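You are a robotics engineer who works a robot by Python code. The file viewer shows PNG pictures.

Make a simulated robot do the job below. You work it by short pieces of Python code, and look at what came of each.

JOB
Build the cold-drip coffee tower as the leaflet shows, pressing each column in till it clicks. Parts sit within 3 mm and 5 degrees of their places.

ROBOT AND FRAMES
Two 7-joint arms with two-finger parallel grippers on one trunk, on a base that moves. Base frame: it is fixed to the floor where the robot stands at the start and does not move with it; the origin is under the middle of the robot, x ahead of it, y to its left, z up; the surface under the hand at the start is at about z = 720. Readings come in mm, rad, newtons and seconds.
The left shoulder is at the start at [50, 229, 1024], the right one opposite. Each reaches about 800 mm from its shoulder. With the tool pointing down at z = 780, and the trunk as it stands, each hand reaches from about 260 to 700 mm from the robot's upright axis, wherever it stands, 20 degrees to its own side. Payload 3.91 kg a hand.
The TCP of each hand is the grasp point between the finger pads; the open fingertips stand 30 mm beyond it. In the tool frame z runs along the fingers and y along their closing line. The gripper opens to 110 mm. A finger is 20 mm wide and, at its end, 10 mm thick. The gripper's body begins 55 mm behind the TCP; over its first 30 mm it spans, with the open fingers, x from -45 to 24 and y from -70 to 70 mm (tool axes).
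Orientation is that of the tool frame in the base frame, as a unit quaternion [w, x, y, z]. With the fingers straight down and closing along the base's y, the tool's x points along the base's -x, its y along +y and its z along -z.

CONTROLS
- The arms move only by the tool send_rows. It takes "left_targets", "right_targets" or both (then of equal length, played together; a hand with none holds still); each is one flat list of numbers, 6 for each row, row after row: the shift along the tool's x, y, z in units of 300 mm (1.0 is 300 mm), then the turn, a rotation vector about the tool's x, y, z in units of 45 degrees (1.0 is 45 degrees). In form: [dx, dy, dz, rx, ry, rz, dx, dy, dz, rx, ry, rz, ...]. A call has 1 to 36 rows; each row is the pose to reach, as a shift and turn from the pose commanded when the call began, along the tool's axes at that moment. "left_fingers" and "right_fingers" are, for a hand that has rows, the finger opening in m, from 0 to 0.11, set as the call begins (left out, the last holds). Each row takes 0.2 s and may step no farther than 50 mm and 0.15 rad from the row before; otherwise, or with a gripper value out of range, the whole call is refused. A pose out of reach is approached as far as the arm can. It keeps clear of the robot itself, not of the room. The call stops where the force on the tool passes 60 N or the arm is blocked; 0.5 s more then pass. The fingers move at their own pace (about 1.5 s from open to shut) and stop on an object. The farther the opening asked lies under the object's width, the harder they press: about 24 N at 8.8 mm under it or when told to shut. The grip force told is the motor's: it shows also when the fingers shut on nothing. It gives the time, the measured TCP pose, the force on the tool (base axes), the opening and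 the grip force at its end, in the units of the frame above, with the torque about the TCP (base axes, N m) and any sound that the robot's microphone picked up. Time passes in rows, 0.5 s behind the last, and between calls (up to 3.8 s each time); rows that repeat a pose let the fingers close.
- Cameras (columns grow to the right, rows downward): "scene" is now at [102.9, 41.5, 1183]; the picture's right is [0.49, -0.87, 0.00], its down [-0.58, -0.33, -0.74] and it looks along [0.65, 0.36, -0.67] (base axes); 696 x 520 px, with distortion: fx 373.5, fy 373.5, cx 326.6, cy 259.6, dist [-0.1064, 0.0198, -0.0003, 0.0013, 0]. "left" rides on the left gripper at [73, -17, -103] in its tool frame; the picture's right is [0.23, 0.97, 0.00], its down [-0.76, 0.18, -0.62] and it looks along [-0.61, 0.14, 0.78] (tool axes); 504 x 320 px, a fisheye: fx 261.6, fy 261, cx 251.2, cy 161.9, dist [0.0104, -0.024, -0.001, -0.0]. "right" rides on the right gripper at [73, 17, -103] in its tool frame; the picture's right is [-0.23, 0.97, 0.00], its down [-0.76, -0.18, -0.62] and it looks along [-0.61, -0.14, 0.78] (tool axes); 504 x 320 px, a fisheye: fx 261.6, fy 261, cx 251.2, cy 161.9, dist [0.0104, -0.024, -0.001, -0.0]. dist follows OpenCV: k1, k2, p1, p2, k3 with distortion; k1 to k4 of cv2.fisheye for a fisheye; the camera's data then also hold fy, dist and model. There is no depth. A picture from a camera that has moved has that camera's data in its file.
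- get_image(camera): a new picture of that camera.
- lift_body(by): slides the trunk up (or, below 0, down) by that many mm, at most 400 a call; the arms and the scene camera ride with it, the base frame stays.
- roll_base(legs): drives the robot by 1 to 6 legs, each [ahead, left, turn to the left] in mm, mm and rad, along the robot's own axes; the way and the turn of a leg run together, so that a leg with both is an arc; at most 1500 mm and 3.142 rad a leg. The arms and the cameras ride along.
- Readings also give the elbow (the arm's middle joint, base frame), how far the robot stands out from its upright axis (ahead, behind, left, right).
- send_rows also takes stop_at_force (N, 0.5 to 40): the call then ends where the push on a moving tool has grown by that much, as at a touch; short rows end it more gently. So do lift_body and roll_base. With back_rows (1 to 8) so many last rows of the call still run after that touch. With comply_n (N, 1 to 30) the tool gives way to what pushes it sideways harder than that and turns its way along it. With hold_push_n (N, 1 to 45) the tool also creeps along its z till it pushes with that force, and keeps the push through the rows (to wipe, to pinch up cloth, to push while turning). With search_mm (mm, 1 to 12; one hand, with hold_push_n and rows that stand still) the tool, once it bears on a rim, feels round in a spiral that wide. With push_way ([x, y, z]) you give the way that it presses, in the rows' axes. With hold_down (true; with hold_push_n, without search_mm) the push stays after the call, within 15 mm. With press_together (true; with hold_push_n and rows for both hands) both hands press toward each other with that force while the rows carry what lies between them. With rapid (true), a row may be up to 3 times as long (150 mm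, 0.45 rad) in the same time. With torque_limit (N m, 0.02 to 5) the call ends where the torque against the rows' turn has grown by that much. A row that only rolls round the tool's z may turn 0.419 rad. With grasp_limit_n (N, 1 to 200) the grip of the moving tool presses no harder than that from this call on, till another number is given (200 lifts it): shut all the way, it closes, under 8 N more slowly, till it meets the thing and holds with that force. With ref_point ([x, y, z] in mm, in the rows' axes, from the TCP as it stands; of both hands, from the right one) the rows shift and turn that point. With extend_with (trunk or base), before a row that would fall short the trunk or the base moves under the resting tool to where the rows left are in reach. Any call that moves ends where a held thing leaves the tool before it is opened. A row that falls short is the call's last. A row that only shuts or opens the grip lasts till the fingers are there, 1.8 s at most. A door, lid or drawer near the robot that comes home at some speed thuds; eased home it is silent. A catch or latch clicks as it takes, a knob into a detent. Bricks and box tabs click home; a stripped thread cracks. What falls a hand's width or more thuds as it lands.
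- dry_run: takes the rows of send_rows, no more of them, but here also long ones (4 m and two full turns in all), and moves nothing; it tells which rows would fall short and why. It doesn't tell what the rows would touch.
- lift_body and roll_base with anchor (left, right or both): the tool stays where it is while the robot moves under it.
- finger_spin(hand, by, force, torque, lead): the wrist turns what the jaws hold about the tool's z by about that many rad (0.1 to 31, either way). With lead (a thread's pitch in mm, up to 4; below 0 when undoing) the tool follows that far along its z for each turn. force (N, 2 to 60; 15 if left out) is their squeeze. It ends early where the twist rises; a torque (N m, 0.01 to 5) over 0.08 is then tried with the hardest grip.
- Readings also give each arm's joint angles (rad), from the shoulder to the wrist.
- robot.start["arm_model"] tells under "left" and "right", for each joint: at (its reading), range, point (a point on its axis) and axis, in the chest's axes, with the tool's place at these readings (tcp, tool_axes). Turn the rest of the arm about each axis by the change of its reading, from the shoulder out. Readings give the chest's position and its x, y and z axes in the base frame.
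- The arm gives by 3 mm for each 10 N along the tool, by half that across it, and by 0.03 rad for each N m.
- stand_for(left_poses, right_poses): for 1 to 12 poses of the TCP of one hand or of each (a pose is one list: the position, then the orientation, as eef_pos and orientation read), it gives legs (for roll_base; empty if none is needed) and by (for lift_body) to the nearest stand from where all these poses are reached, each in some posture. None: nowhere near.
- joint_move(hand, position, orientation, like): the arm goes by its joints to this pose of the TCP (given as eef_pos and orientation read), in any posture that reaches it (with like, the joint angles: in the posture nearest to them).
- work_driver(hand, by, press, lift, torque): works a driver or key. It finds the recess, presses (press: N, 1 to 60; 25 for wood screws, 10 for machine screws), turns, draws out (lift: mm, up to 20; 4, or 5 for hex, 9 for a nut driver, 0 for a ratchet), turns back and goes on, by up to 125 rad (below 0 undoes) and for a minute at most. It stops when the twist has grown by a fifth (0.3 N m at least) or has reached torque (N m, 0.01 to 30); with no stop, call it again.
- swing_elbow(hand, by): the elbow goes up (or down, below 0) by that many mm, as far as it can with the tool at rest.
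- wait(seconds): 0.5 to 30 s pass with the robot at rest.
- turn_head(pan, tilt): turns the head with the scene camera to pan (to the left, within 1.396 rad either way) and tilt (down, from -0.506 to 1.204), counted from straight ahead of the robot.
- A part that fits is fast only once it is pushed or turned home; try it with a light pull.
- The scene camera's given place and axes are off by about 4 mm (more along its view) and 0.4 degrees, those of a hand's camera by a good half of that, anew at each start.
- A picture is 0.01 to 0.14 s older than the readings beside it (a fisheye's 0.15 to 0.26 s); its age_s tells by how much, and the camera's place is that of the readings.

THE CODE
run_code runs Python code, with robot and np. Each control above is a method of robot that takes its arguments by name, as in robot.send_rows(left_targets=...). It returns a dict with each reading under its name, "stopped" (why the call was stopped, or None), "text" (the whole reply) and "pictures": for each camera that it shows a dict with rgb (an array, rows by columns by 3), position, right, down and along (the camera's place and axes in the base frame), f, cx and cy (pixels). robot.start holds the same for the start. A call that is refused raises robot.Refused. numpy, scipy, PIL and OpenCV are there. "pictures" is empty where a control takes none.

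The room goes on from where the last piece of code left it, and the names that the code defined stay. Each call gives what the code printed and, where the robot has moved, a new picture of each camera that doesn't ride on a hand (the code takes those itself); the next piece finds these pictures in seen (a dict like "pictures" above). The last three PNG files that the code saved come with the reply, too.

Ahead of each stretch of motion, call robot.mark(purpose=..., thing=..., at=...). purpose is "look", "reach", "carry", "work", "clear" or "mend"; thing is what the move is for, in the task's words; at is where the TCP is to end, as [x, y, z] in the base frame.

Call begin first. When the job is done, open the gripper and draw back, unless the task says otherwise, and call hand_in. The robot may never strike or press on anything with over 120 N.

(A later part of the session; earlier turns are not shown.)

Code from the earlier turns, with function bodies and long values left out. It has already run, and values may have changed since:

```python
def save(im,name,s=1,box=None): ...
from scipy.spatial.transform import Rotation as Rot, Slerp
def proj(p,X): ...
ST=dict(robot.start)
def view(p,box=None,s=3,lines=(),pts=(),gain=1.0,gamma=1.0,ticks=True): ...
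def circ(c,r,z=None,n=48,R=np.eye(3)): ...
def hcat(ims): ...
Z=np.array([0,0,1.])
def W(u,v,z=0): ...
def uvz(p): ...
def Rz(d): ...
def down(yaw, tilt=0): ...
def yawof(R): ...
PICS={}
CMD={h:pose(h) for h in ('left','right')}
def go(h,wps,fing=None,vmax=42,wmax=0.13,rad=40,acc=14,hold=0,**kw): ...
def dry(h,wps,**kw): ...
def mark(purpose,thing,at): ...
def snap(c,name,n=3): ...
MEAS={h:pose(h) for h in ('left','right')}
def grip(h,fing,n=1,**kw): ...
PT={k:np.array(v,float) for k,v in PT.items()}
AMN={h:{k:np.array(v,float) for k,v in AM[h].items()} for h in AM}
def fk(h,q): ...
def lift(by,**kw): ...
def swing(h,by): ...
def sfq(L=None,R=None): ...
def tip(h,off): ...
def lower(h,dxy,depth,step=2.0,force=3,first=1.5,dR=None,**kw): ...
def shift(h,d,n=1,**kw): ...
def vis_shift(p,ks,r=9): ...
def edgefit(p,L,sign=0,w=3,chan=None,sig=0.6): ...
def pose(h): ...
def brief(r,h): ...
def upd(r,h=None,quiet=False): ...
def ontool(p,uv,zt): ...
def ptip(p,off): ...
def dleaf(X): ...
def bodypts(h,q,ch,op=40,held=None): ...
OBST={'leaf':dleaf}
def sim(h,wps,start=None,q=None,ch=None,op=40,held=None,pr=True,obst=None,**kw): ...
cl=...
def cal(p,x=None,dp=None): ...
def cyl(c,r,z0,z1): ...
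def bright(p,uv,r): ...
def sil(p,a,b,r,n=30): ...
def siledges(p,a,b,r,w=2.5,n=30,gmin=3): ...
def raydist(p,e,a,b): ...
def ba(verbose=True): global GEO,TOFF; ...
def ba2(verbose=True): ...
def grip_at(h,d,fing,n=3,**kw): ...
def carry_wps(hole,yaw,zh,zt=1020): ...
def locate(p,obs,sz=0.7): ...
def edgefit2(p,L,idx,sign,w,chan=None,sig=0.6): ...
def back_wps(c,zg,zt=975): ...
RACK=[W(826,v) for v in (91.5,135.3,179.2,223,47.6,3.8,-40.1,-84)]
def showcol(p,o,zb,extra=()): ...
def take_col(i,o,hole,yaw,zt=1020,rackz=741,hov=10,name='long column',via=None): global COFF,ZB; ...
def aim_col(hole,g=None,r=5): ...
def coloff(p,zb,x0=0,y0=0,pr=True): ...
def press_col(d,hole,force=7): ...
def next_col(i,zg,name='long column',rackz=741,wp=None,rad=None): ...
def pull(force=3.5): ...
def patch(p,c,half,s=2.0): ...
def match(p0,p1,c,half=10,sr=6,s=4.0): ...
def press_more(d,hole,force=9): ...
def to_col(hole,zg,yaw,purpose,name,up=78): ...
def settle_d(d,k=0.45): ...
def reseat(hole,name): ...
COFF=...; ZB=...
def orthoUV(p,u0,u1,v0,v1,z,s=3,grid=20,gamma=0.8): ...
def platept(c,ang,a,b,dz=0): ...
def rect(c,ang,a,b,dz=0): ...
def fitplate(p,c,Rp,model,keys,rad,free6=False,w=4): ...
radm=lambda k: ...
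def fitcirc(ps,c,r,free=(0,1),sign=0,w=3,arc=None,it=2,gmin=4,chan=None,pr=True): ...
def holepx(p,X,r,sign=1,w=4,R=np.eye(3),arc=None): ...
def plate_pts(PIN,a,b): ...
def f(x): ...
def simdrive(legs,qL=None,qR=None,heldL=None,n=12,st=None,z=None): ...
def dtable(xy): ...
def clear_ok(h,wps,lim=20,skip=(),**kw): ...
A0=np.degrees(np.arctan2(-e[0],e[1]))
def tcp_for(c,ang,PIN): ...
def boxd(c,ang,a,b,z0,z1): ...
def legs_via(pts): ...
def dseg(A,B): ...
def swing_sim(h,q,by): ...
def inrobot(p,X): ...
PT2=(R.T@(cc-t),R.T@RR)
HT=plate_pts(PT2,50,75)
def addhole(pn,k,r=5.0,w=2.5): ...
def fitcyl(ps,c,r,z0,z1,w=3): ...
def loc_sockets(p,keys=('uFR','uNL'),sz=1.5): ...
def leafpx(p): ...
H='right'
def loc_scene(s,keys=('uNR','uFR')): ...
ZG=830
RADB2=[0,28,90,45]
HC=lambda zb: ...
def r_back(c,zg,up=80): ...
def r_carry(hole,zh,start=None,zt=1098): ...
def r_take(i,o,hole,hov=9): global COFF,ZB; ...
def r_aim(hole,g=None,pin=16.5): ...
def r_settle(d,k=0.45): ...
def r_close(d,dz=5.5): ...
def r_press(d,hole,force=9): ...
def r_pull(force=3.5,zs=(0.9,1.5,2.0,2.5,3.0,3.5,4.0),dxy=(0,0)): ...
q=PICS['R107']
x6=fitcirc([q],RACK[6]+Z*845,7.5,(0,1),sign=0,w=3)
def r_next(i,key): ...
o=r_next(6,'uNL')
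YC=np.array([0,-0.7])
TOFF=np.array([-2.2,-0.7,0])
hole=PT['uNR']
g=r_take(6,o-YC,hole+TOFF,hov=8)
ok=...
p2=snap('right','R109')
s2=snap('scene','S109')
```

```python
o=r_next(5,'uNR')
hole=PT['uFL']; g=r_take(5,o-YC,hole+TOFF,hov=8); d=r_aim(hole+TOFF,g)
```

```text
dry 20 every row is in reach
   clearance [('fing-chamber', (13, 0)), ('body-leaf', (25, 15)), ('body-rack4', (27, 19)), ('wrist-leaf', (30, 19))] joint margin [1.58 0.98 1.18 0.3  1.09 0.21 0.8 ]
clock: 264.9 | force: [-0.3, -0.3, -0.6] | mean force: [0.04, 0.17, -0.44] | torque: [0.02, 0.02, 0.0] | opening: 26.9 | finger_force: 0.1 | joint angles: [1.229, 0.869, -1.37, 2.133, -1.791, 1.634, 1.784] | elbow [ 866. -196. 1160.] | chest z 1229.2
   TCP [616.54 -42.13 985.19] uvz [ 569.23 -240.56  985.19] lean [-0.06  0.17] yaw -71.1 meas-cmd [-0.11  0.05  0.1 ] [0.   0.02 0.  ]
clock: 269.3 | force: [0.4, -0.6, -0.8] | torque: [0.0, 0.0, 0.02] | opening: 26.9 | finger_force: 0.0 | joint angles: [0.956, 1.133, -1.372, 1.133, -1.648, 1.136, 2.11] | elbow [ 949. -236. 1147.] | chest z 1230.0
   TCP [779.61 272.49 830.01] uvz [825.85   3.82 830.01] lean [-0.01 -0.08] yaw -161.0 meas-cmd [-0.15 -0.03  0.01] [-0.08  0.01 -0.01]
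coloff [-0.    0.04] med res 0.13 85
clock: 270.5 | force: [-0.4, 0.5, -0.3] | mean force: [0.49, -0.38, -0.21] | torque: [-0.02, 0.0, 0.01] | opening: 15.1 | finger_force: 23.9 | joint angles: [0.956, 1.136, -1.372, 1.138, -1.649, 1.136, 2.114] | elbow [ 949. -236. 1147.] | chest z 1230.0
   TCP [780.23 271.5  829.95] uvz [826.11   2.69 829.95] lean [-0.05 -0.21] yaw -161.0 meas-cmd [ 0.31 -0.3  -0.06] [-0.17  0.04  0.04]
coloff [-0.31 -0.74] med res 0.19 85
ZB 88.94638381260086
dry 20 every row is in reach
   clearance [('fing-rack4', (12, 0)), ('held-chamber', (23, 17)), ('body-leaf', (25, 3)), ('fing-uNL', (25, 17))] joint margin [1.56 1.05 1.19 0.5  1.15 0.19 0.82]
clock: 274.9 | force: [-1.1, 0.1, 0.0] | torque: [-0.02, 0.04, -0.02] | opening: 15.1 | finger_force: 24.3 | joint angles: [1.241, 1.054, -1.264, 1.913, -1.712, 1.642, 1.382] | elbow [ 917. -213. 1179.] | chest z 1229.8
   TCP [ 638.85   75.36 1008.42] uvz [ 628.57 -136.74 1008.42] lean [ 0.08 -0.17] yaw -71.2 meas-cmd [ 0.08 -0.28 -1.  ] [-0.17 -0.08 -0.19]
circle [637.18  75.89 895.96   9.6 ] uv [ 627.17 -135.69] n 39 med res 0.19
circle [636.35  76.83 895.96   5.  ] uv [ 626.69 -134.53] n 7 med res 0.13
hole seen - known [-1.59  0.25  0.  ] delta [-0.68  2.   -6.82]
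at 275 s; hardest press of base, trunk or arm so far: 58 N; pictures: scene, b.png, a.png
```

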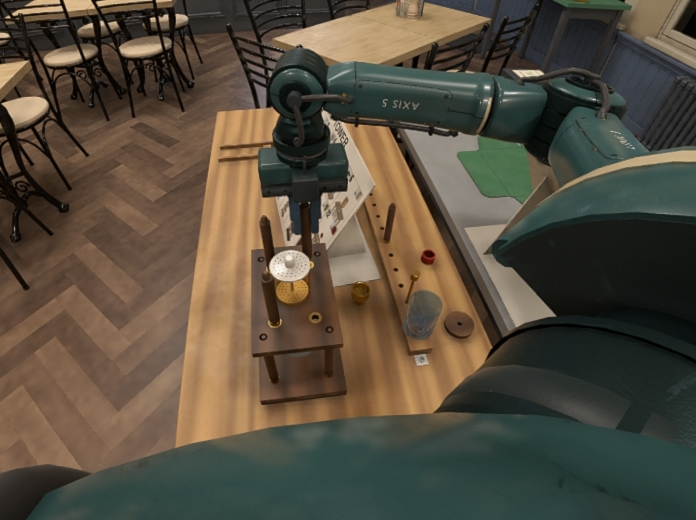

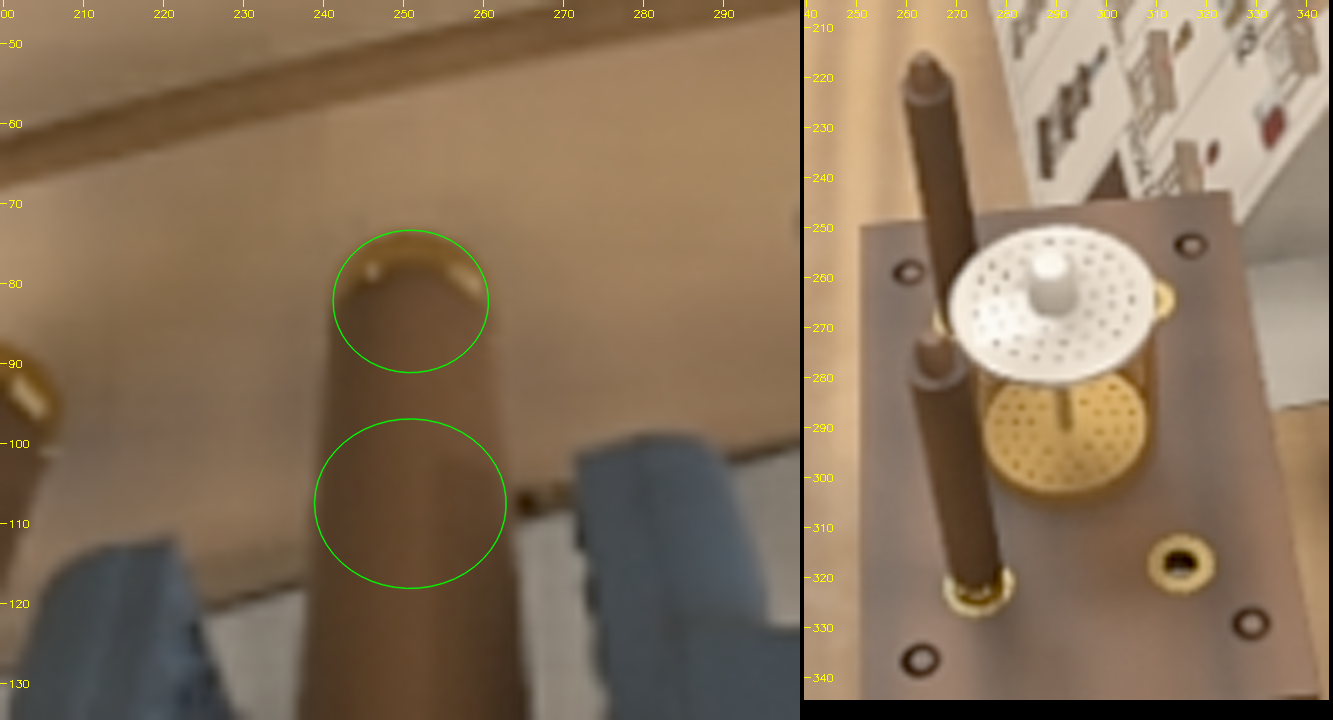

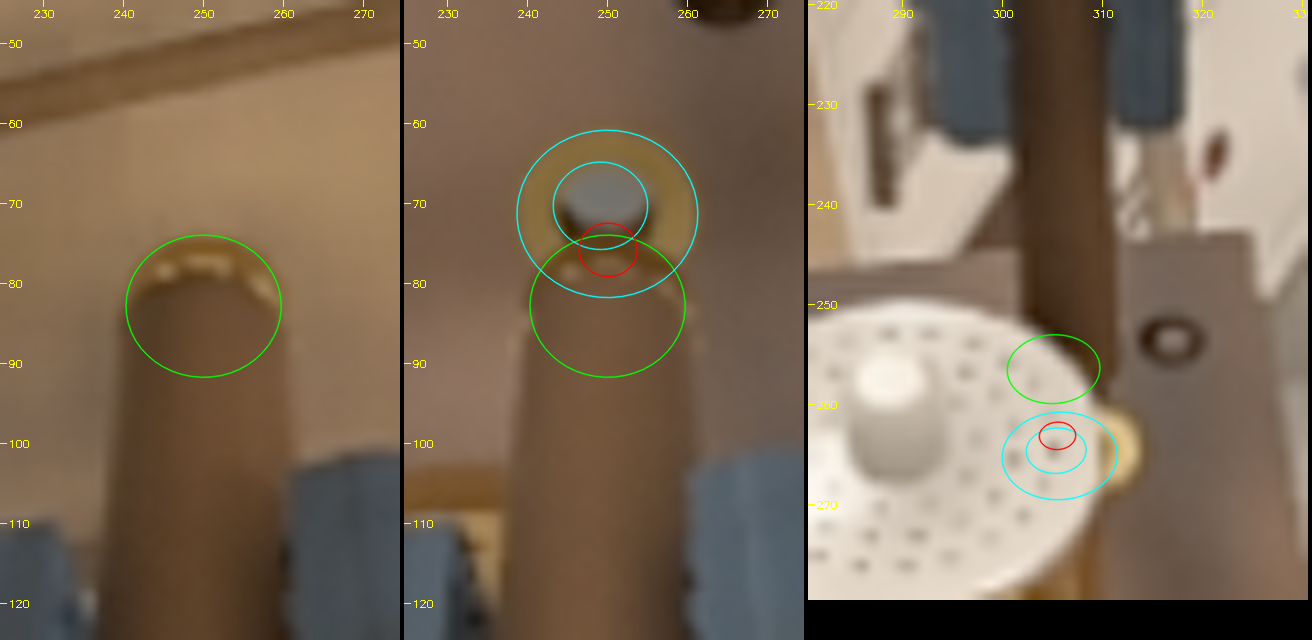

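```python
p=PICS['Rh']
h1=fitcirc([p],hole+TOFF,9.6,(0,1),sign=-1,chan=(0.3,0.9,-1.2),arc=(-120,120),w=4,it=3,gmin=2)
d=h1[:3]-ptip(p,[COFF[0],COFF[1],ZB+14]); print(d)
assert np.linalg.norm(d[:2]-[-0.27,1.53])<0.9
dd=(d[:2]+[-0.27,1.53])/2+0.5*np.array([0.08,-0.28])
mark('work','short column',np.r_[hole[:2],hole[2]+ZB])
ok=r_press(dd,hole); print(ok)
if ok: ok=r_pull()
p2=snap('right','R109'); s2=snap('scene','S109')
save(hcat([view(p2,(200,30,300,130),8,[],gamma=0.7),view(s2,(245,215,345,345),6,[],gamma=0.7)]),'a.png')
```

```text
circle [637.18  75.7  895.96   9.6 ] uv [ 627.12 -135.87] n 48 med res 0.11
[-0.25  1.33 -9.32]
clock: 278.1 | force: [0.7, -0.3, 0.5] | torque: [-0.03, -0.02, -0.01] | opening: 15.1 | finger_force: 24.2 | joint angles: [1.196, 1.049, -1.283, 1.895, -1.754, 1.592, 1.368] | heard: snap | stopped in row 13 (right hand): the force on the tool changed by as much as was asked; the commanded pose now lies on the row's line, as far along as the tool got | elbow [ 919. -213. 1172.] | chest z 1229.7
   TCP [638.14  77.47 984.02] uvz [ 628.59 -134.51  984.02] lean [ 0.11 -0.1 ] yaw -71.2 meas-cmd [-0.44  0.64  6.44] [-0.05 -0.09 -0.11]
shoulder over plate -0.8866516538148517
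True
clock: 279.6 | force: [0.6, -1.0, -0.5] | torque: [0.01, 0.0, 0.01] | opening: 15.1 | finger_force: 23.8 | joint angles: [1.196, 1.049, -1.283, 1.895, -1.756, 1.592, 1.37] | stopped in row 5 (right hand): the force on the tool changed by as much as was asked; the commanded pose now lies on the row's line, as far along as the tool got | elbow [ 919. -215. 1171.] | chest z 1229.8
   TCP [638.15  77.59 984.01] uvz [ 628.64 -134.4   984.01] lean [ 0.1  -0.08] yaw -71.2 meas-cmd [ 0.01  0.12 -4.02] [ 0.03  0.01 -0.04]
   rose -0.017590662441534732 holds
at 280 s; hardest press of base, trunk or arm so far: 58 N; pictures: scene, a.png
```

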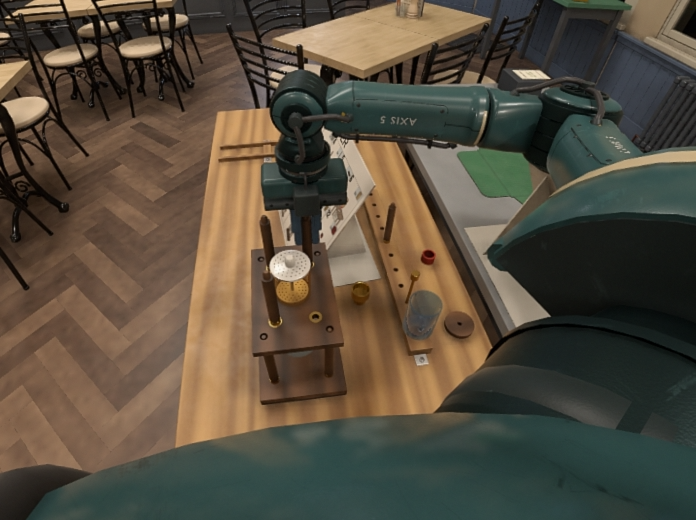

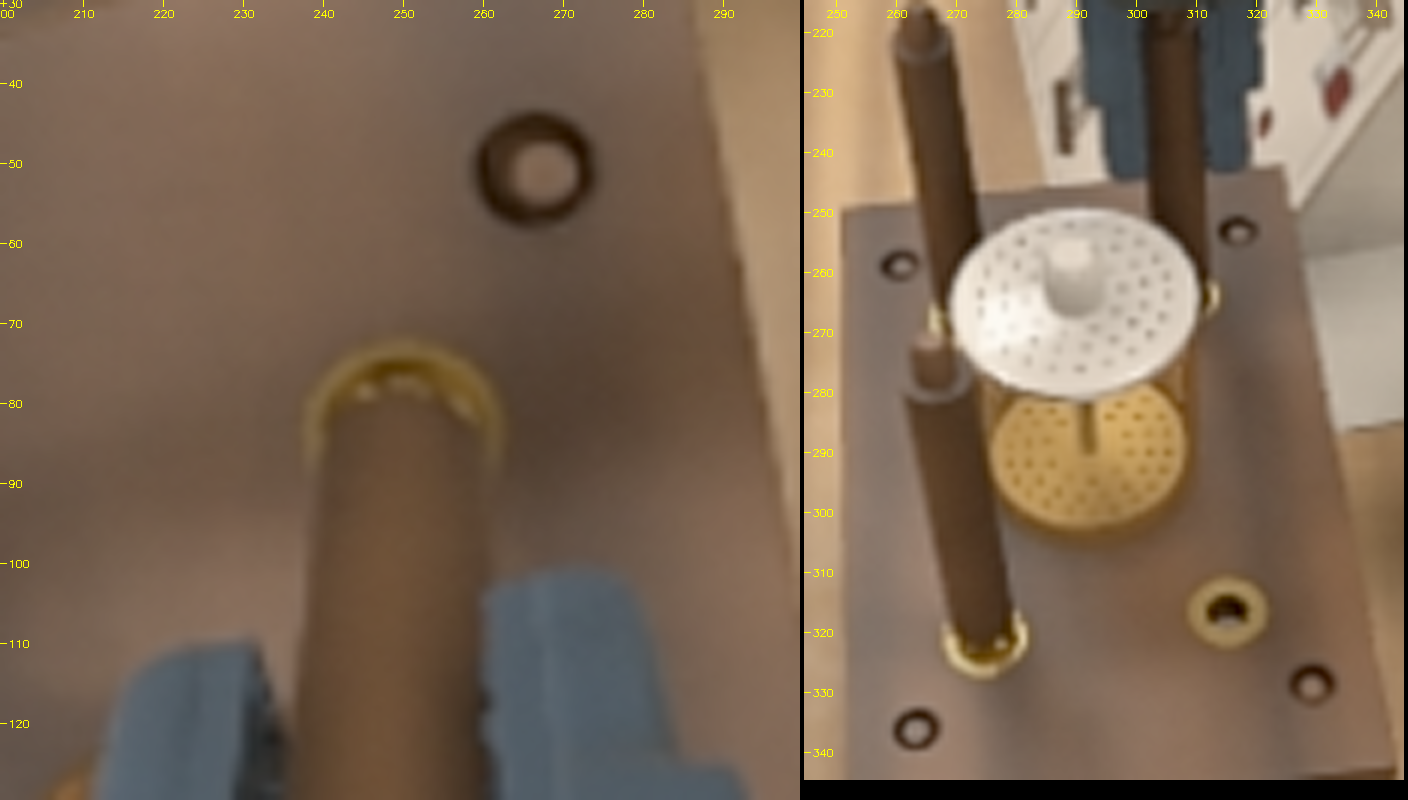

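```python
o=r_next(4,'uFL')
hole=PT['uFR']; g=r_take(4,o-YC,hole+TOFF+[-0.3,0.8,0],hov=8); d=r_aim(hole+TOFF,g)
p=PICS['Rh']
h1=fitcirc([p],hole+TOFF,9.6,(0,1),sign=-1,chan=(0.3,0.9,-1.2),arc=(-120,120),w=4,it=3,gmin=2)
d2=h1[:3]-ptip(p,[COFF[0],COFF[1],ZB+14]); print(d2)
```

```text
dry 20 every row is in reach
   clearance [('fing-chamber', (17, 0)), ('fing-uNL', (19, 0)), ('body-leaf', (29, 15)), ('wrist-leaf', (32, 19))] joint margin [1.62 1.01 1.28 0.46 1.12 0.23 0.92]
clock: 280.1 | force: [-0.1, 0.4, 0.7] | mean force: [-0.07, -0.26, -0.05] | torque: [0.0, -0.01, 0.03] | opening: 27.0 | finger_force: 0.1 | joint angles: [1.196, 1.049, -1.283, 1.895, -1.756, 1.592, 1.365] | elbow [ 919. -215. 1171.] | chest z 1229.8
   TCP [638.27  77.91 984.69] uvz [ 628.86 -134.13  984.69] lean [-0.05 -0.07] yaw -70.9 meas-cmd [0.12 0.32 0.69] [0.   0.15 0.31]
clock: 284.5 | force: [-0.4, -0.2, -0.2] | torque: [0.0, -0.02, 0.03] | opening: 27.0 | finger_force: 0.0 | joint angles: [0.991, 0.976, -1.293, 0.824, -1.66, 1.201, 1.932] | elbow [ 906. -218. 1130.] | chest z 1229.5
   TCP [763.81 312.88 829.58] uvz [824.06  47.16 829.58] lean [-0.05 -0.06] yaw -160.6 meas-cmd [-1.69 -1.04 -0.42] [-0.06  0.05  0.41]
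coloff [ 2.65 -0.7 ] med res 0.09 85
clock: 285.2 | force: [-0.4, 0.8, -0.1] | mean force: [0.68, 0.05, -0.06] | torque: [0.03, -0.02, 0.02] | opening: 15.0 | finger_force: 24.1 | joint angles: [0.99, 0.977, -1.292, 0.817, -1.656, 1.201, 1.923] | elbow [ 907. -220. 1130.] | chest z 1229.5
   TCP [766.59 313.78 830.3 ] uvz [826.98  47.11 830.3 ] lean [-0.07 -0.02] yaw -160.5 meas-cmd [-0.56 -0.5   0.51] [0.01 0.05 0.27]
coloff [-0.71 -0.68] med res 0.18 85
ZB 89.2977483480314
dry 20 every row is in reach
   clearance [('held-chamber', (20, 17)), ('fing-chamber', (23, 19)), ('fing-uNR', (25, 17)), ('body-leaf', (30, 3))] joint margin [1.57 1.05 1.27 0.23 1.15 0.19 0.97]
clock: 289.6 | force: [0.1, 0.0, -0.5] | torque: [-0.02, 0.03, 0.02] | opening: 15.0 | finger_force: 24.3 | joint angles: [1.208, 1.091, -1.279, 2.279, -1.719, 1.653, 1.709] | elbow [ 931. -216. 1180.] | chest z 1229.3
   TCP [ 672.92  -20.96 1008.72] uvz [ 629.43 -238.9  1008.72] lean [0.05 0.13] yaw -71.0 meas-cmd [-0.21  1.02 -0.82] [ 0.13 -0.05 -0.03]
circle [671.33 -20.6  895.74   9.6 ] uv [ 628.05 -238.04] n 50 med res 0.15
circle [671.31 -20.07 895.74   5.  ] uv [ 628.2  -237.53] n 34 med res 0.09
hole seen - known [-2.11  2.19  0.  ] delta [-0.59  1.75 -7.3 ]
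circle [671.34 -20.73 895.74   9.6 ] uv [ 628.01 -238.17] n 48 med res 0.1
[-0.57  1.35 -9.8 ]
at 290 s; hardest press of base, trunk or arm so far: 58 N; pictures: scene, b.png, a.png
```

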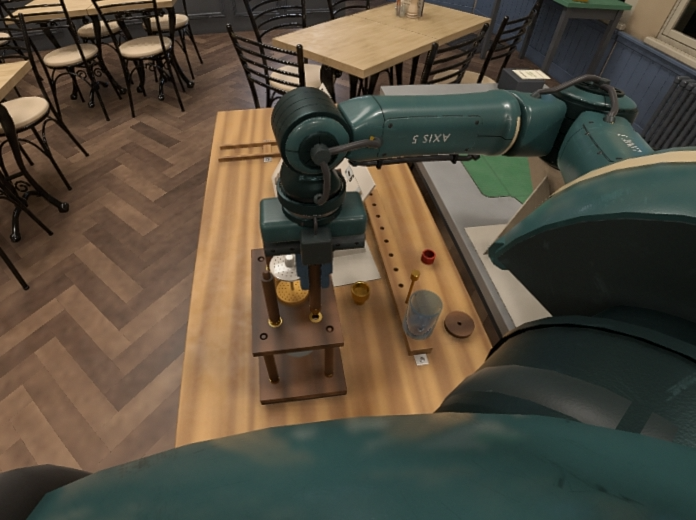

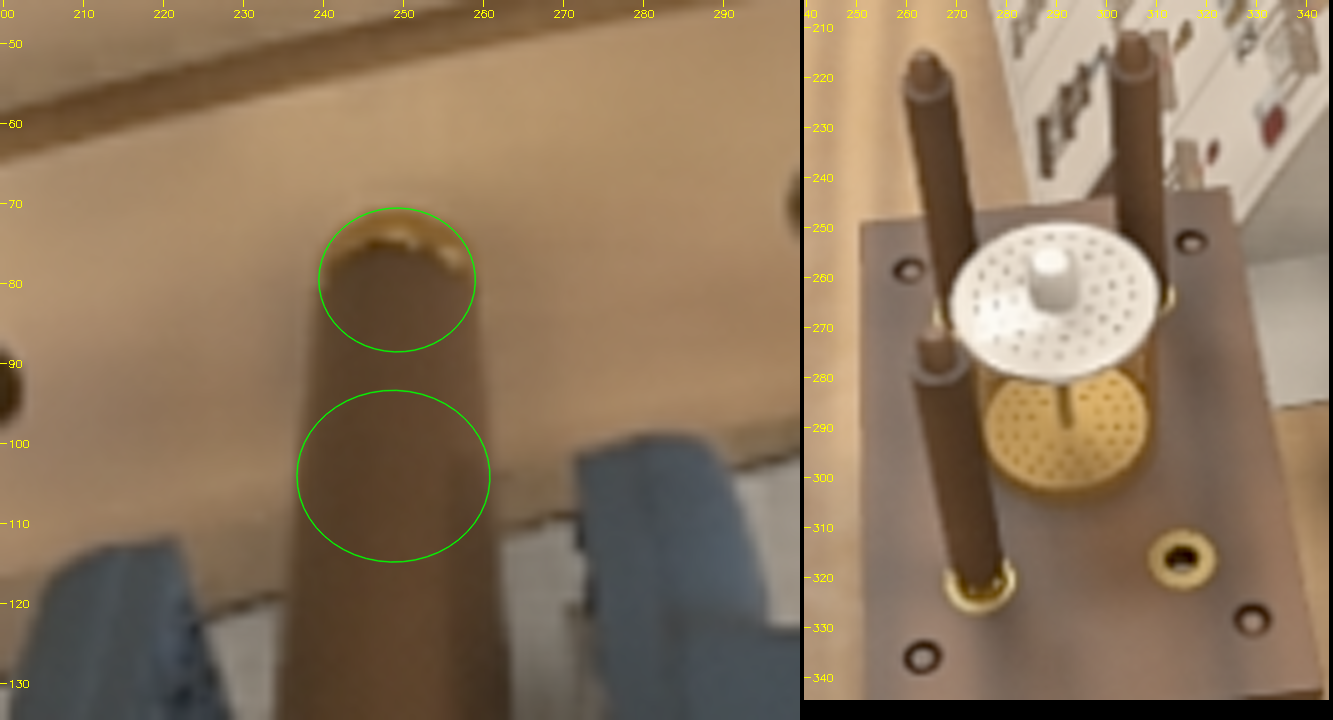

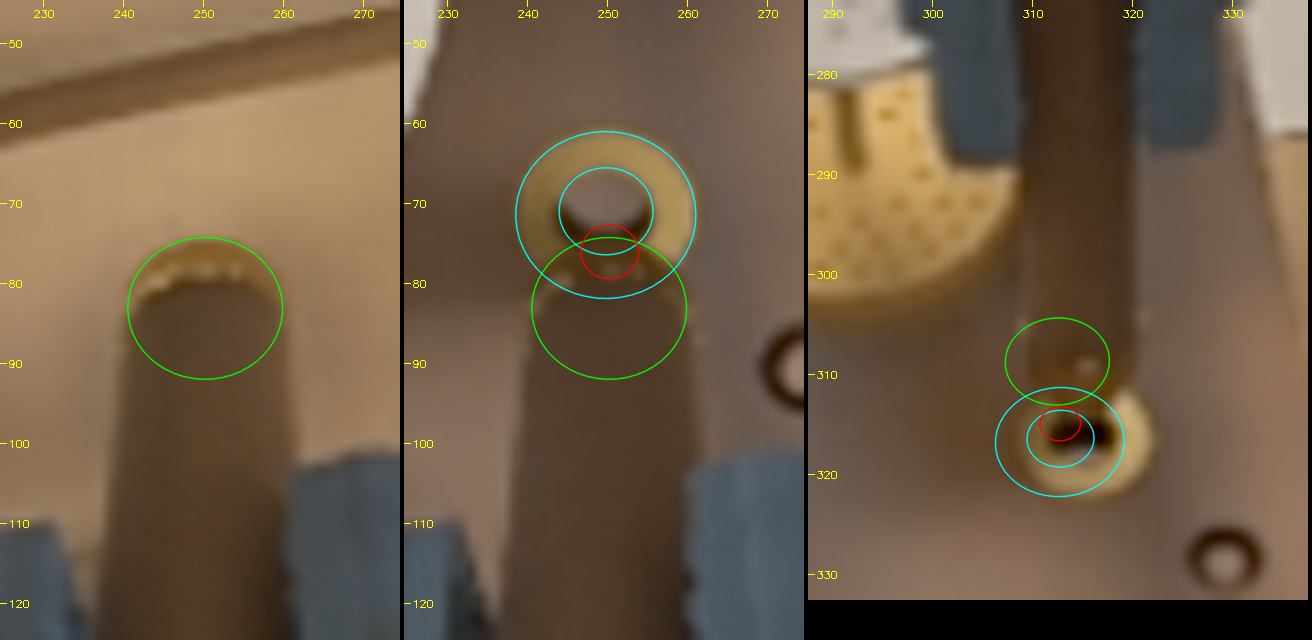

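```python
mark('work','short column',np.r_[hole[:2],hole[2]+ZB])
ok=r_press([-0.5,1.35],hole); print(ok)
if ok: ok=r_pull()
p2=snap('right','R109'); s2=snap('scene','S109')
save(hcat([view(p2,(200,30,300,130),8,[],gamma=0.7),view(s2,(245,215,345,345),6,[],gamma=0.7)]),'a.png')
```

```text
clock: 292.7 | force: [0.8, 0.9, 0.6] | torque: [-0.02, -0.04, 0.02] | opening: 15.0 | finger_force: 23.8 | joint angles: [1.155, 1.086, -1.309, 2.262, -1.787, 1.607, 1.695] | heard: snap | stopped in row 13 (right hand): the force on the tool changed by as much as was asked; the commanded pose now lies on the row's line, as far along as the tool got | elbow [ 927. -218. 1169.] | chest z 1229.1
   TCP [672.93 -20.59 984.8 ] uvz [ 629.56 -238.55  984.8 ] lean [0.02 0.16] yaw -71.0 meas-cmd [ 0.37 -0.3   7.03] [ 0.11 -0.    0.04]
shoulder over plate -0.2398970855834932
True
clock: 294.1 | force: [-0.1, 0.3, -1.0] | torque: [0.01, -0.01, 0.01] | opening: 15.0 | finger_force: 24.5 | joint angles: [1.155, 1.087, -1.309, 2.262, -1.787, 1.607, 1.695] | stopped in row 4 (right hand): the force on the tool changed by as much as was asked; the commanded pose now lies on the row's line, as far along as the tool got | elbow [ 930. -221. 1169.] | chest z 1229.3
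   TCP [673.05 -20.57 984.82] uvz [ 629.69 -238.57  984.82] lean [0.03 0.12] yaw -71.0 meas-cmd [ 0.12  0.02 -3.98] [-0.03 -0.01  0.02]
   rose 0.022894384232131415 holds
at 294 s; hardest press of base, trunk or arm so far: 58 N; pictures: scene, a.png
```

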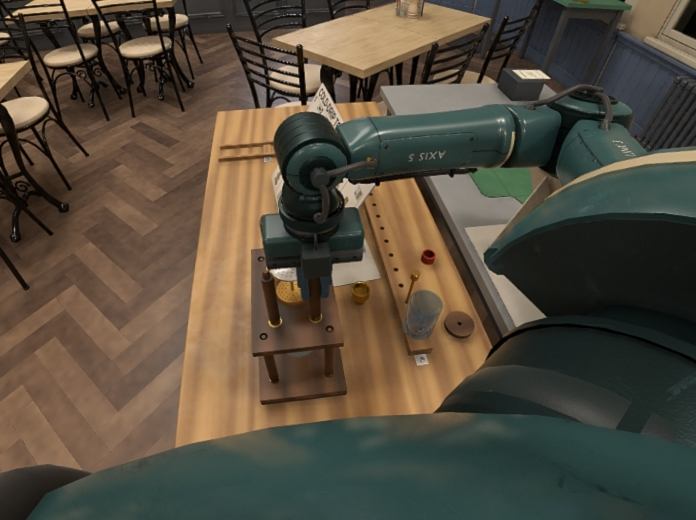

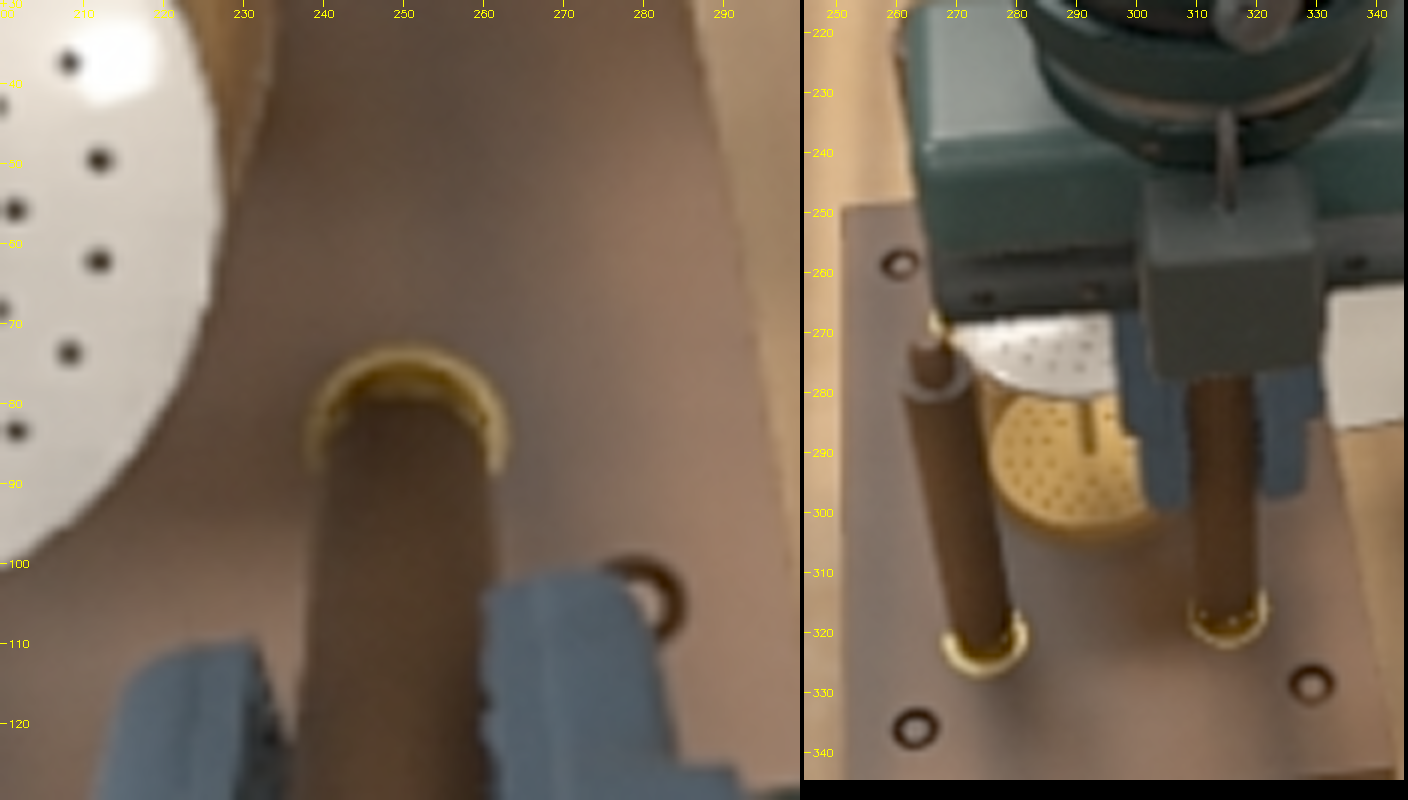

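```python
OBST['uFR']=cyl(PT['uFR'],7.5,896,1012)
print(ST['robot x, y, heading'],ST['left_joint angles'],MEAS['left'][0],uvz(MEAS['left'][0]),yawof(MEAS['left'][1]))
print(AMN['left']['range'])
tp,Rp=tcp_for(np.r_[629.4,17.3,1012],A0,PT2); print(tp,yawof(Rp))
def stand(u,v,hd,z=None):
    t=W(u,v); return (np.array([t[0],t[1],ST['chest position'][2] if z is None else z]),Rz(hd))
def ride(h,ch):
    t,R,Ps,As=fk(h,ST[h+'_joint angles']); return (ch[0]+ch[1]@t,ch[1]@R)
for u,v,hd in [(613,-647,140),(613,-647,130),(613,-647,122),(640,-660,125),(640,-660,114),(613,-647,114),(660,-650,135)]:
    ch=stand(u,v,hd); st=ride('left',ch); print((u,v,hd),'left start',uvz(st[0]).round(),'Lsh',uvz(ch[0]+ch[1]@fk('left',ST['left_joint angles'])[2][1]).round(),'Rsh',uvz(ch[0]+ch[1]@fk('right',ST['right_joint angles'])[2][1]).round())
    y0=yawof(st[1]); mid=(st[0]+tp)/2; mid[2]=1075
    wp=[(mid,down((y0-70.6)/2)),(tp+Z*45,Rp),(tp,Rp)]
    sim('left',wp,start=st,ch=ch,op=99,held=HT,rad=[60,15])
```

```text
[790.5, -411.6, 2.45] [1.333, 1.052, -1.251, 2.297, 1.562, -1.733, 1.042] [ 394.16 -369.26 1053.46] [ 252.46 -477.46 1053.46] 129.99950027131564
[[-1.15  2.97]
 [-0.4   2.57]
 [-2.57  2.57]
 [ 0.03  2.51]
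 [-2.86  2.86]
 [-2.01  2.01]
 [-3.    3.  ]]
[ 629.38   17.44 1031.33] -70.46767376749088
(613, -647, 140) left start [ 255. -471. 1053.] Lsh [ 391. -722. 1229.] Rsh [ 784. -486. 1229.]
31 rows; q [ 1.51 -0.4  -1.51  0.87  1.47 -1.6  -2.32] margin [1.39 0.   1.05 0.22 1.3  0.22 0.68] err 52.2 elbow [ 368. -413. 1213.] 
     {'fing-chamber': (34, 30), 'fing-knob': (21, 30), 'fing-uNL': (29, 29), 'fing-uNR': (37, 21), 'fing-uFL': (22, 29), 'held-chamber': (35, 30), 'held-knob': (19, 30), 'held-uNL': (12, 29), 'held-uNR': (-6, 30), 'held-uFL': (21, 29), 'held-uFR': (11, 29)}
(613, -647, 130) left start [ 291. -412. 1053.] Lsh [ 381. -682. 1229.] Rsh [ 809. -518. 1229.]
30 rows; q [ 1.48 -0.24 -1.48  1.11  1.44 -1.63 -2.15] margin [1.41 0.15 1.09 0.22 1.3  0.22 0.85] err 0.0 elbow [ 364. -373. 1205.] 
     {'fing-chamber': (43, 29), 'fing-uNL': (40, 29), 'fing-uNR': (40, 29), 'fing-uFL': (39, 28), 'fing-uFR': (40, 29), 'held-chamber': (42, 29), 'held-uNL': (7, 29), 'held-uNR': (7, 29), 'held-uFL': (7, 29), 'held-uFR': (6, 28)}
(613, -647, 122) left start [ 326. -369. 1053.] Lsh [ 379. -650. 1229.] Rsh [ 825. -547. 1229.]
29 rows; q [ 1.47 -0.05 -1.46  1.29  1.43 -1.65 -2.03] margin [1.43 0.35 1.11 0.22 1.3  0.22 0.97] err 0.0 elbow [ 343. -343. 1199.] 
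     {'fing-chamber': (43, 28), 'fing-uNL': (40, 28), 'fing-uNR': (40, 28), 'fing-uFL': (39, 27), 'fing-uFR': (40, 28), 'held-chamber': (42, 28), 'held-uNL': (7, 28), 'held-uNR': (7, 28), 'held-uFL': (7, 28), 'held-uFR': (6, 27)}
(640, -660, 125) left start [ 339. -398. 1053.] Lsh [ 406. -675. 1229.] Rsh [ 846. -549. 1229.]
29 rows; q [ 1.47 -0.07 -1.46  1.22  1.43 -1.64 -2.14] margin [1.43 0.33 1.11 0.22 1.3  0.22 0.86] err 0.0 elbow [ 361. -369. 1201.] 
     {'fing-chamber': (43, 28), 'fing-uNL': (40, 28), 'fing-uNR': (40, 28), 'fing-uFL': (39, 27), 'fing-uFR': (40, 28), 'held-chamber': (42, 28), 'held-uNL': (7, 28), 'held-uNR': (7, 28), 'held-uFL': (7, 28), 'held-uFR': (6, 27)}
(640, -660, 114) left start [ 395. -345. 1053.] Lsh [ 408. -630. 1229.] Rsh [ 864. -590. 1229.]
28 rows; q [ 1.44  0.21 -1.43  1.46  1.43 -1.67 -1.98] margin [1.46 0.6  1.14 0.22 1.3  0.22 1.02] err 0.0 elbow [ 337. -330. 1193.] 
     {'fing-chamber': (43, 27), 'fing-uNL': (40, 27), 'fing-uNR': (40, 27), 'fing-uFL': (39, 26), 'fing-uFR': (40, 27), 'held-chamber': (42, 27), 'held-uNL': (7, 27), 'held-uNR': (7, 27), 'held-uFL': (7, 27), 'held-uFR': (6, 26)}
(613, -647, 114) left start [ 368. -332. 1053.] Lsh [ 381. -617. 1229.] Rsh [ 837. -577. 1229.]
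28 rows; q [ 1.45  0.15 -1.44  1.46  1.43 -1.67 -1.92] margin [1.46 0.54 1.13 0.22 1.3  0.22 1.08] err 0.0 elbow [ 328. -313. 1193.] 
     {'fing-chamber': (43, 27), 'fing-uNL': (40, 27), 'fing-uNR': (40, 27), 'fing-uFL': (39, 26), 'fing-uFR': (40, 27), 'held-chamber': (42, 27), 'held-uNL': (7, 27), 'held-uNR': (7, 27), 'held-uFL': (7, 27), 'held-uFR': (6, 26)}
(660, -650, 135) left start [ 318. -444. 1053.] Lsh [ 432. -705. 1229.] Rsh [ 844. -505. 1229.]
30 rows; q [ 1.49 -0.24 -1.48  1.09  1.44 -1.63 -2.27] margin [1.41 0.16 1.09 0.22 1.3  0.22 0.73] err 0.0 elbow [ 386. -399. 1206.] 
     {'fing-chamber': (43, 29), 'fing-uNL': (40, 29), 'fing-uNR': (37, 20), 'fing-uFL': (39, 28), 'fing-uFR': (40, 29), 'held-chamber': (42, 29), 'held-uNL': (7, 29), 'held-uNR': (7, 29), 'held-uFL': (7, 29), 'held-uFR': (6, 28)}
at 294 s; hardest press of base, trunk or arm so far: 58 N; pictures: none, as the robot has not moved
```

```python
def P7(p,R):
    q=Rot.from_matrix(R).as_quat(); return [float(a) for a in p]+[float(q[3]),float(q[0]),float(q[1]),float(q[2])]
TCc=np.array([629.4,17.3])
L=[P7(tp,Rp),P7(tp+Z*45,Rp)]
print(robot.stand_for(left_poses=L)['text'])
Rs_=[P7(W(914.4,-1.3,760),down(-161)),P7(W(737.6,-98.2,775),down(-161)),P7(W(922.7,-190.3,752),down(-161)),P7(np.r_[TCc,1200],down(-71)),P7(np.r_[TCc,1060],down(-71))]
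print(robot.stand_for(left_poses=L,right_poses=Rs_)['text'])
print(robot.stand_for(right_poses=Rs_+[P7(np.r_[TCc,1300],down(-71))])['text'])
for z in (1200,1250,1300,1330):
    dry(H,[np.r_[CMD[H][0][:2],1080],(np.r_[TCc,z],down(-71))])
    sim(H,[np.r_[CMD[H][0][:2],1080],(np.r_[TCc,z],down(-71))],obst=('board2',))
```

```text
legs: [[0.0, 0.0, -0.524]]
by: 0.0
legs: [[0.0, -75.0, 0.0], [0.0, 0.0, -0.262]]
by: -200.0
legs: []
by: -100.0
dry 9 every row is in reach
9 rows; q [ 1.64  0.88 -1.12  1.91 -1.34  2.01  1.64] margin [1.33 1.28 1.26 0.24 1.09 0.   1.28] err 4.5 elbow [ 868. -189. 1253.] 
     {}
dry 10 every row is in reach
10 rows; q [ 1.84  0.85 -1.21  1.81 -1.23  2.01  1.62] margin [1.13 1.25 1.27 0.24 1.09 0.   1.27] err 9.7 elbow [ 863. -194. 1294.] 
     {}
dry 11 every row is in reach
11 rows; q [ 2.04  0.81 -1.34  1.68 -1.13  2.01  1.57] margin [0.93 1.21 1.23 0.24 1.09 0.   1.27] err 13.9 elbow [ 859. -206. 1337.] 
     {}
dry 12 every row is in reach
12 rows; q [ 2.17  0.78 -1.43  1.59 -1.08  2.01  1.53] margin [0.8  1.18 1.14 0.24 1.09 0.   1.27] err 16.0 elbow [ 855. -217. 1363.] 
     {}
at 294 s; hardest press of base, trunk or arm so far: 58 N; pictures: scene
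```

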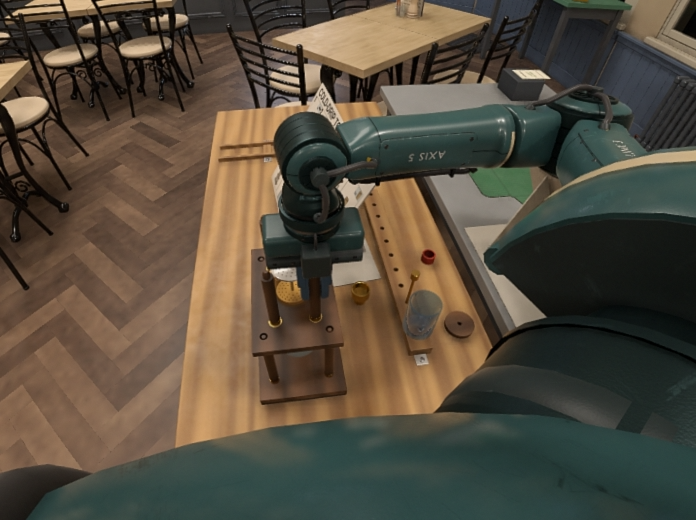

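```python
VC=W(737.6,-98.2,758.5)
ims=[]
for k in ('S107','R105','R106','R107','S1'):
    q=PICS[k]; uv=proj(q,VC-Z*18); sc=6 if k!='S107' else 9; hw=int(240/sc)
    print(k,uv)
    ls=[circ(VC,16.5),(circ(VC-Z*22,16.5),1),(circ(VC-Z*38.5,12),2)]
    ims.append(view(q,(uv[0]-hw,uv[1]-hw,uv[0]+hw,uv[1]+hw),sc,ls,gamma=0.7))
save(hcat(ims[:3]),'a.png'); save(hcat(ims[3:]),'b.png')
print({k:uvz(v).round() for k,v in cl.items()})
```

```text
S107 [360.09 294.21]
R105 [358.65   3.9 ]
R106 [363.24   6.77]
R107 [282.46 135.99]
S1 [435.5  222.51]
{'BL': array([565., 357., 725.]), 'BR': array([603., -63., 725.]), 'TL': array([717., 370., 983.]), 'TR': array([754., -49., 983.])}
at 294 s; hardest press of base, trunk or arm so far: 58 N; pictures: a.png, b.png
```

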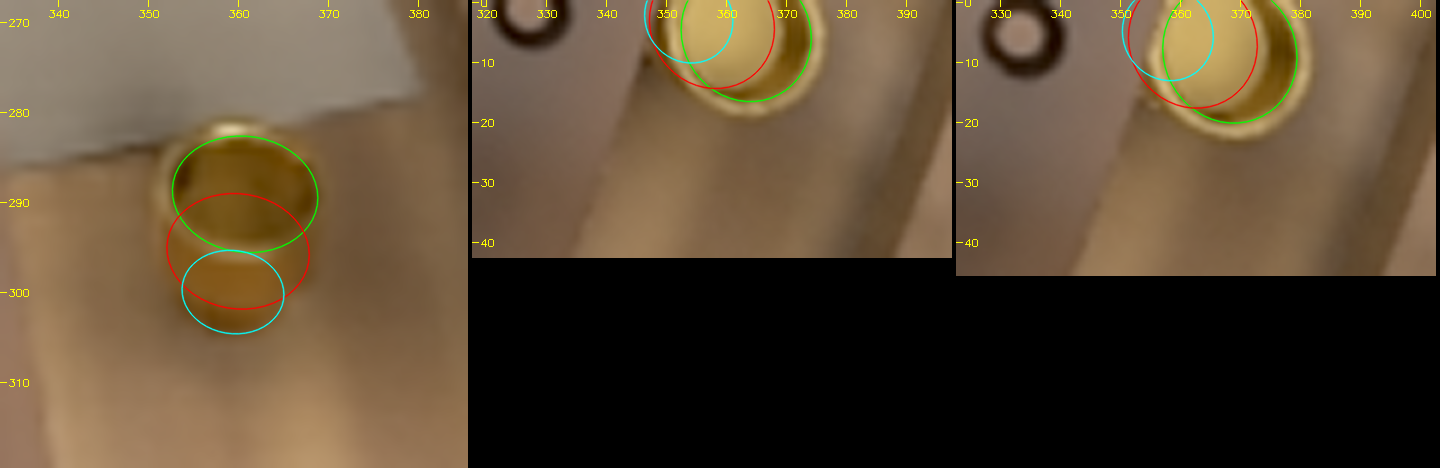

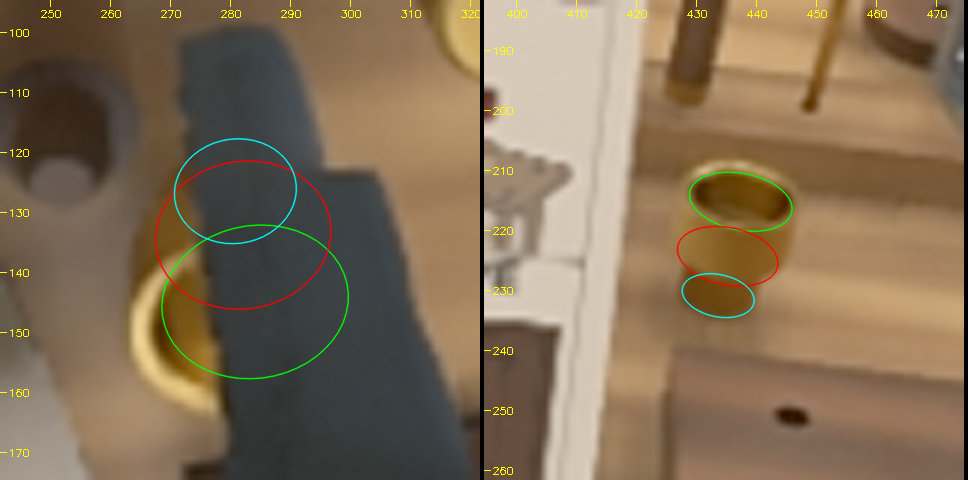

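```python
ks=('S107','R105','R106','S1')
xv=fitcirc([PICS[k] for k in ks],VC+[0,0,2.5],18.6,(0,1,2,3),sign=-1,w=2,it=3)
VC=xv[:3]; VR=xv[3]
ims=[]
for k in ('S107','S1','R106'):
    q=PICS[k]; uv=proj(q,VC-Z*18); sc=14; hw=18
    ls=[circ(VC,VR),(circ(np.r_[VC[:2],739],VR),1),(circ(np.r_[VC[:2],720],12),2)]
    ims.append(view(q,(uv[0]-hw,uv[1]-hw,uv[0]+hw,uv[1]+hw),sc,ls,gamma=0.8,gain=1.3))
save(hcat(ims),'a.png')
def bodypts(h,q,ch,op=40,held=None):
    t,R,Ps,As=fk(h,q); t=ch[0]+ch[1]@t; R=ch[1]@R; Ps=ch[0]+Ps@ch[1].T; As=As@ch[1].T
    g=lambda xs,ys,zs:t+np.array([[x,y,z] for x in xs for y in ys for z in zs],float)@R.T
    B={'upper':(np.linspace(Ps[1],Ps[3],8),55),'elbow':(Ps[3][None],72),'fore1':(np.linspace(Ps[3],Ps[4],4),45),'fore2':(np.linspace(Ps[4],Ps[5],12),34),
       'wrist':(np.array([Ps[5]+As[5]*s for s in(-18,0,18)]),38),'neck':(np.linspace(Ps[5],t-R[:,2]*115,5),36),
       'body':(np.r_[g(np.linspace(-22,24,3),np.linspace(-1,1,7)*max(57,op/2+16),(-55,-80,-105)),g([-46],[-19,0,19],(-55,-80,-110))],0),'cam':(g([80],[-19 if h=='left' else 19],[-111]),23),
       'fing':(g([0],[-op/2-7,op/2+7],np.linspace(-50,22,5)),11)}
    if held is not None: B['held']=(t+np.asarray(held[0],float)@R.T,held[1])
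    return B
OBST['valve']=cyl(VC,VR,720,VC[2])
pc,Rc=CMD[H]
for yaw,tl in ((-71,-30),(-61,-30),(-61,-24),(-55,-27),(-71,-24),(-61,-35)):
    Rv=down(yaw,tl); zt=Rv[:,2]; hz=np.r_[zt[:2],0]/np.linalg.norm(zt[:2])
    tv=np.r_[VC[:2],747.5]+hz*3-zt*30
    wp=[(pc+Z*58,Rc),pc+Z*85,(W(745,-215,1050),Rv),(tv-zt*90,Rv),(tv,Rv)]
    print(yaw,tl,uvz(tv)); sim(H,wp,op=52,rad=[0,25,70,40])
```

```text
circle [728.45 146.83 761.06  19.74] uv [736.57 -98.33] n 200 med res 0.1
-71 -30 [ 736.57 -110.33  773.48]
16 rows; q [ 0.79  1.15 -1.64  1.81 -2.81  0.95  1.81] margin [1.63 0.98 0.93 0.   0.05 0.22 1.19] err 0.0 elbow [ 965. -257. 1127.] 
     {'wrist-tower1': (41, 15), 'neck-reserv': (32, 15), 'neck-tower1': (32, 15), 'body-reserv': (6, 15), 'body-needle': (26, 15), 'body-tower1': (11, 15), 'body-uNR': (35, 0), 'body-uFL': (44, 12), 'body-uFR': (35, 0), 'cam-leaf': (33, 15), 'fing-reserv': (27, 12), 'fing-needle': (38, 15), 'fing-tower1': (24, 12), 'fing-chamber': (10, 0), 'fing-table': (23, 15), 'fing-valve': (2, 15), 'fing-knob': (31, 0), 'fing-uNR': (7, 1), 'fing-uFR': (13, 1)}
-61 -30 [ 738.65 -110.14  773.48]
16 rows; q [ 0.79  1.2  -1.66  1.81 -2.84  0.82  1.68] margin [1.64 0.88 0.91 0.   0.02 0.24 1.28] err 0.0 elbow [ 975. -262. 1135.] 
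     {'neck-reserv': (21, 15), 'neck-tower1': (44, 15), 'body-reserv': (3, 15), 'body-needle': (18, 15), 'body-tower1': (15, 15), 'body-uNR': (35, 0), 'body-uFR': (35, 0), 'cam-leaf': (30, 15), 'fing-reserv': (23, 12), 'fing-needle': (31, 13), 'fing-tower1': (25, 15), 'fing-chamber': (10, 0), 'fing-table': (23, 15), 'fing-valve': (2, 15), 'fing-knob': (31, 0), 'fing-uNR': (7, 1), 'fing-uFR': (13, 1)}
-61 -24 [ 738.16 -107.39  774.91]
15 rows; q [ 0.81  1.19 -1.61  1.78 -2.61  0.81  1.49] margin [1.64 0.92 0.96 0.   0.25 0.25 1.28] err 0.0 elbow [ 973. -260. 1137.] 
     {'neck-reserv': (31, 14), 'neck-tower1': (42, 14), 'body-reserv': (15, 14), 'body-needle': (18, 14), 'body-tower1': (14, 14), 'body-uNR': (36, 0), 'body-uFR': (36, 0), 'cam-leaf': (17, 13), 'fing-reserv': (33, 11), 'fing-needle': (32, 11), 'fing-tower1': (25, 14), 'fing-chamber': (10, 0), 'fing-table': (24, 14), 'fing-valve': (2, 13), 'fing-knob': (31, 0), 'fing-uNR': (7, 1), 'fing-uFR': (13, 1)}
-55 -27 [ 739.49 -108.53  774.23]
16 rows; q [ 0.8   1.22 -1.64  1.79 -2.72  0.74  1.48] margin [1.64 0.85 0.92 0.   0.14 0.24 1.28] err 0.0 elbow [ 979. -263. 1141.] 
     {'neck-reserv': (21, 15), 'neck-needle': (42, 15), 'body-reserv': (11, 15), 'body-needle': (12, 14), 'body-tower1': (17, 15), 'body-uNR': (35, 0), 'body-uFR': (35, 0), 'cam-leaf': (21, 15), 'fing-reserv': (28, 12), 'fing-needle': (27, 13), 'fing-tower1': (26, 15), 'fing-chamber': (10, 0), 'fing-table': (24, 15), 'fing-valve': (2, 15), 'fing-knob': (31, 0), 'fing-uNR': (7, 1), 'fing-uFR': (13, 1)}
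-71 -24 [ 736.57 -107.53  774.91]
15 rows; q [ 0.81  1.16 -1.6   1.78 -2.61  0.92  1.66] margin [1.64 0.99 0.97 0.   0.25 0.23 1.26] err 0.0 elbow [ 965. -256. 1131.] 
     {'wrist-tower1': (44, 14), 'neck-reserv': (38, 14), 'neck-tower1': (32, 14), 'body-reserv': (14, 13), 'body-needle': (25, 13), 'body-tower1': (11, 14), 'body-uNR': (35, 0), 'body-uFL': (41, 12), 'body-uFR': (36, 0), 'cam-leaf': (21, 13), 'fing-reserv': (34, 11), 'fing-needle': (38, 11), 'fing-tower1': (24, 11), 'fing-chamber': (10, 0), 'fing-table': (24, 14), 'fing-valve': (2, 13), 'fing-knob': (31, 0), 'fing-uNR': (7, 1), 'fing-uFR': (13, 1)}
-61 -35 [ 739.03 -112.32  772.07]
16 rows; q [ 0.75  1.19 -1.66  1.83 -2.86  0.86  1.82] margin [1.63 0.86 0.88 0.   0.   0.23 1.18] err 22.4 elbow [ 976. -265. 1130.] 
     {'elbow-board2': (40, 15), 'neck-reserv': (11, 15), 'body-reserv': (-13, 13), 'body-needle': (14, 14), 'body-tower1': (22, 15), 'body-uNR': (36, 0), 'body-uFR': (36, 0), 'fing-reserv': (1, 12), 'fing-needle': (27, 13), 'fing-tower1': (32, 15), 'fing-chamber': (10, 0), 'fing-table': (10, 15), 'fing-valve': (5, 15), 'fing-knob': (31, 0), 'fing-uNR': (7, 1), 'fing-uFR': (13, 1)}
at 294 s; hardest press of base, trunk or arm so far: 58 N; pictures: a.png
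```

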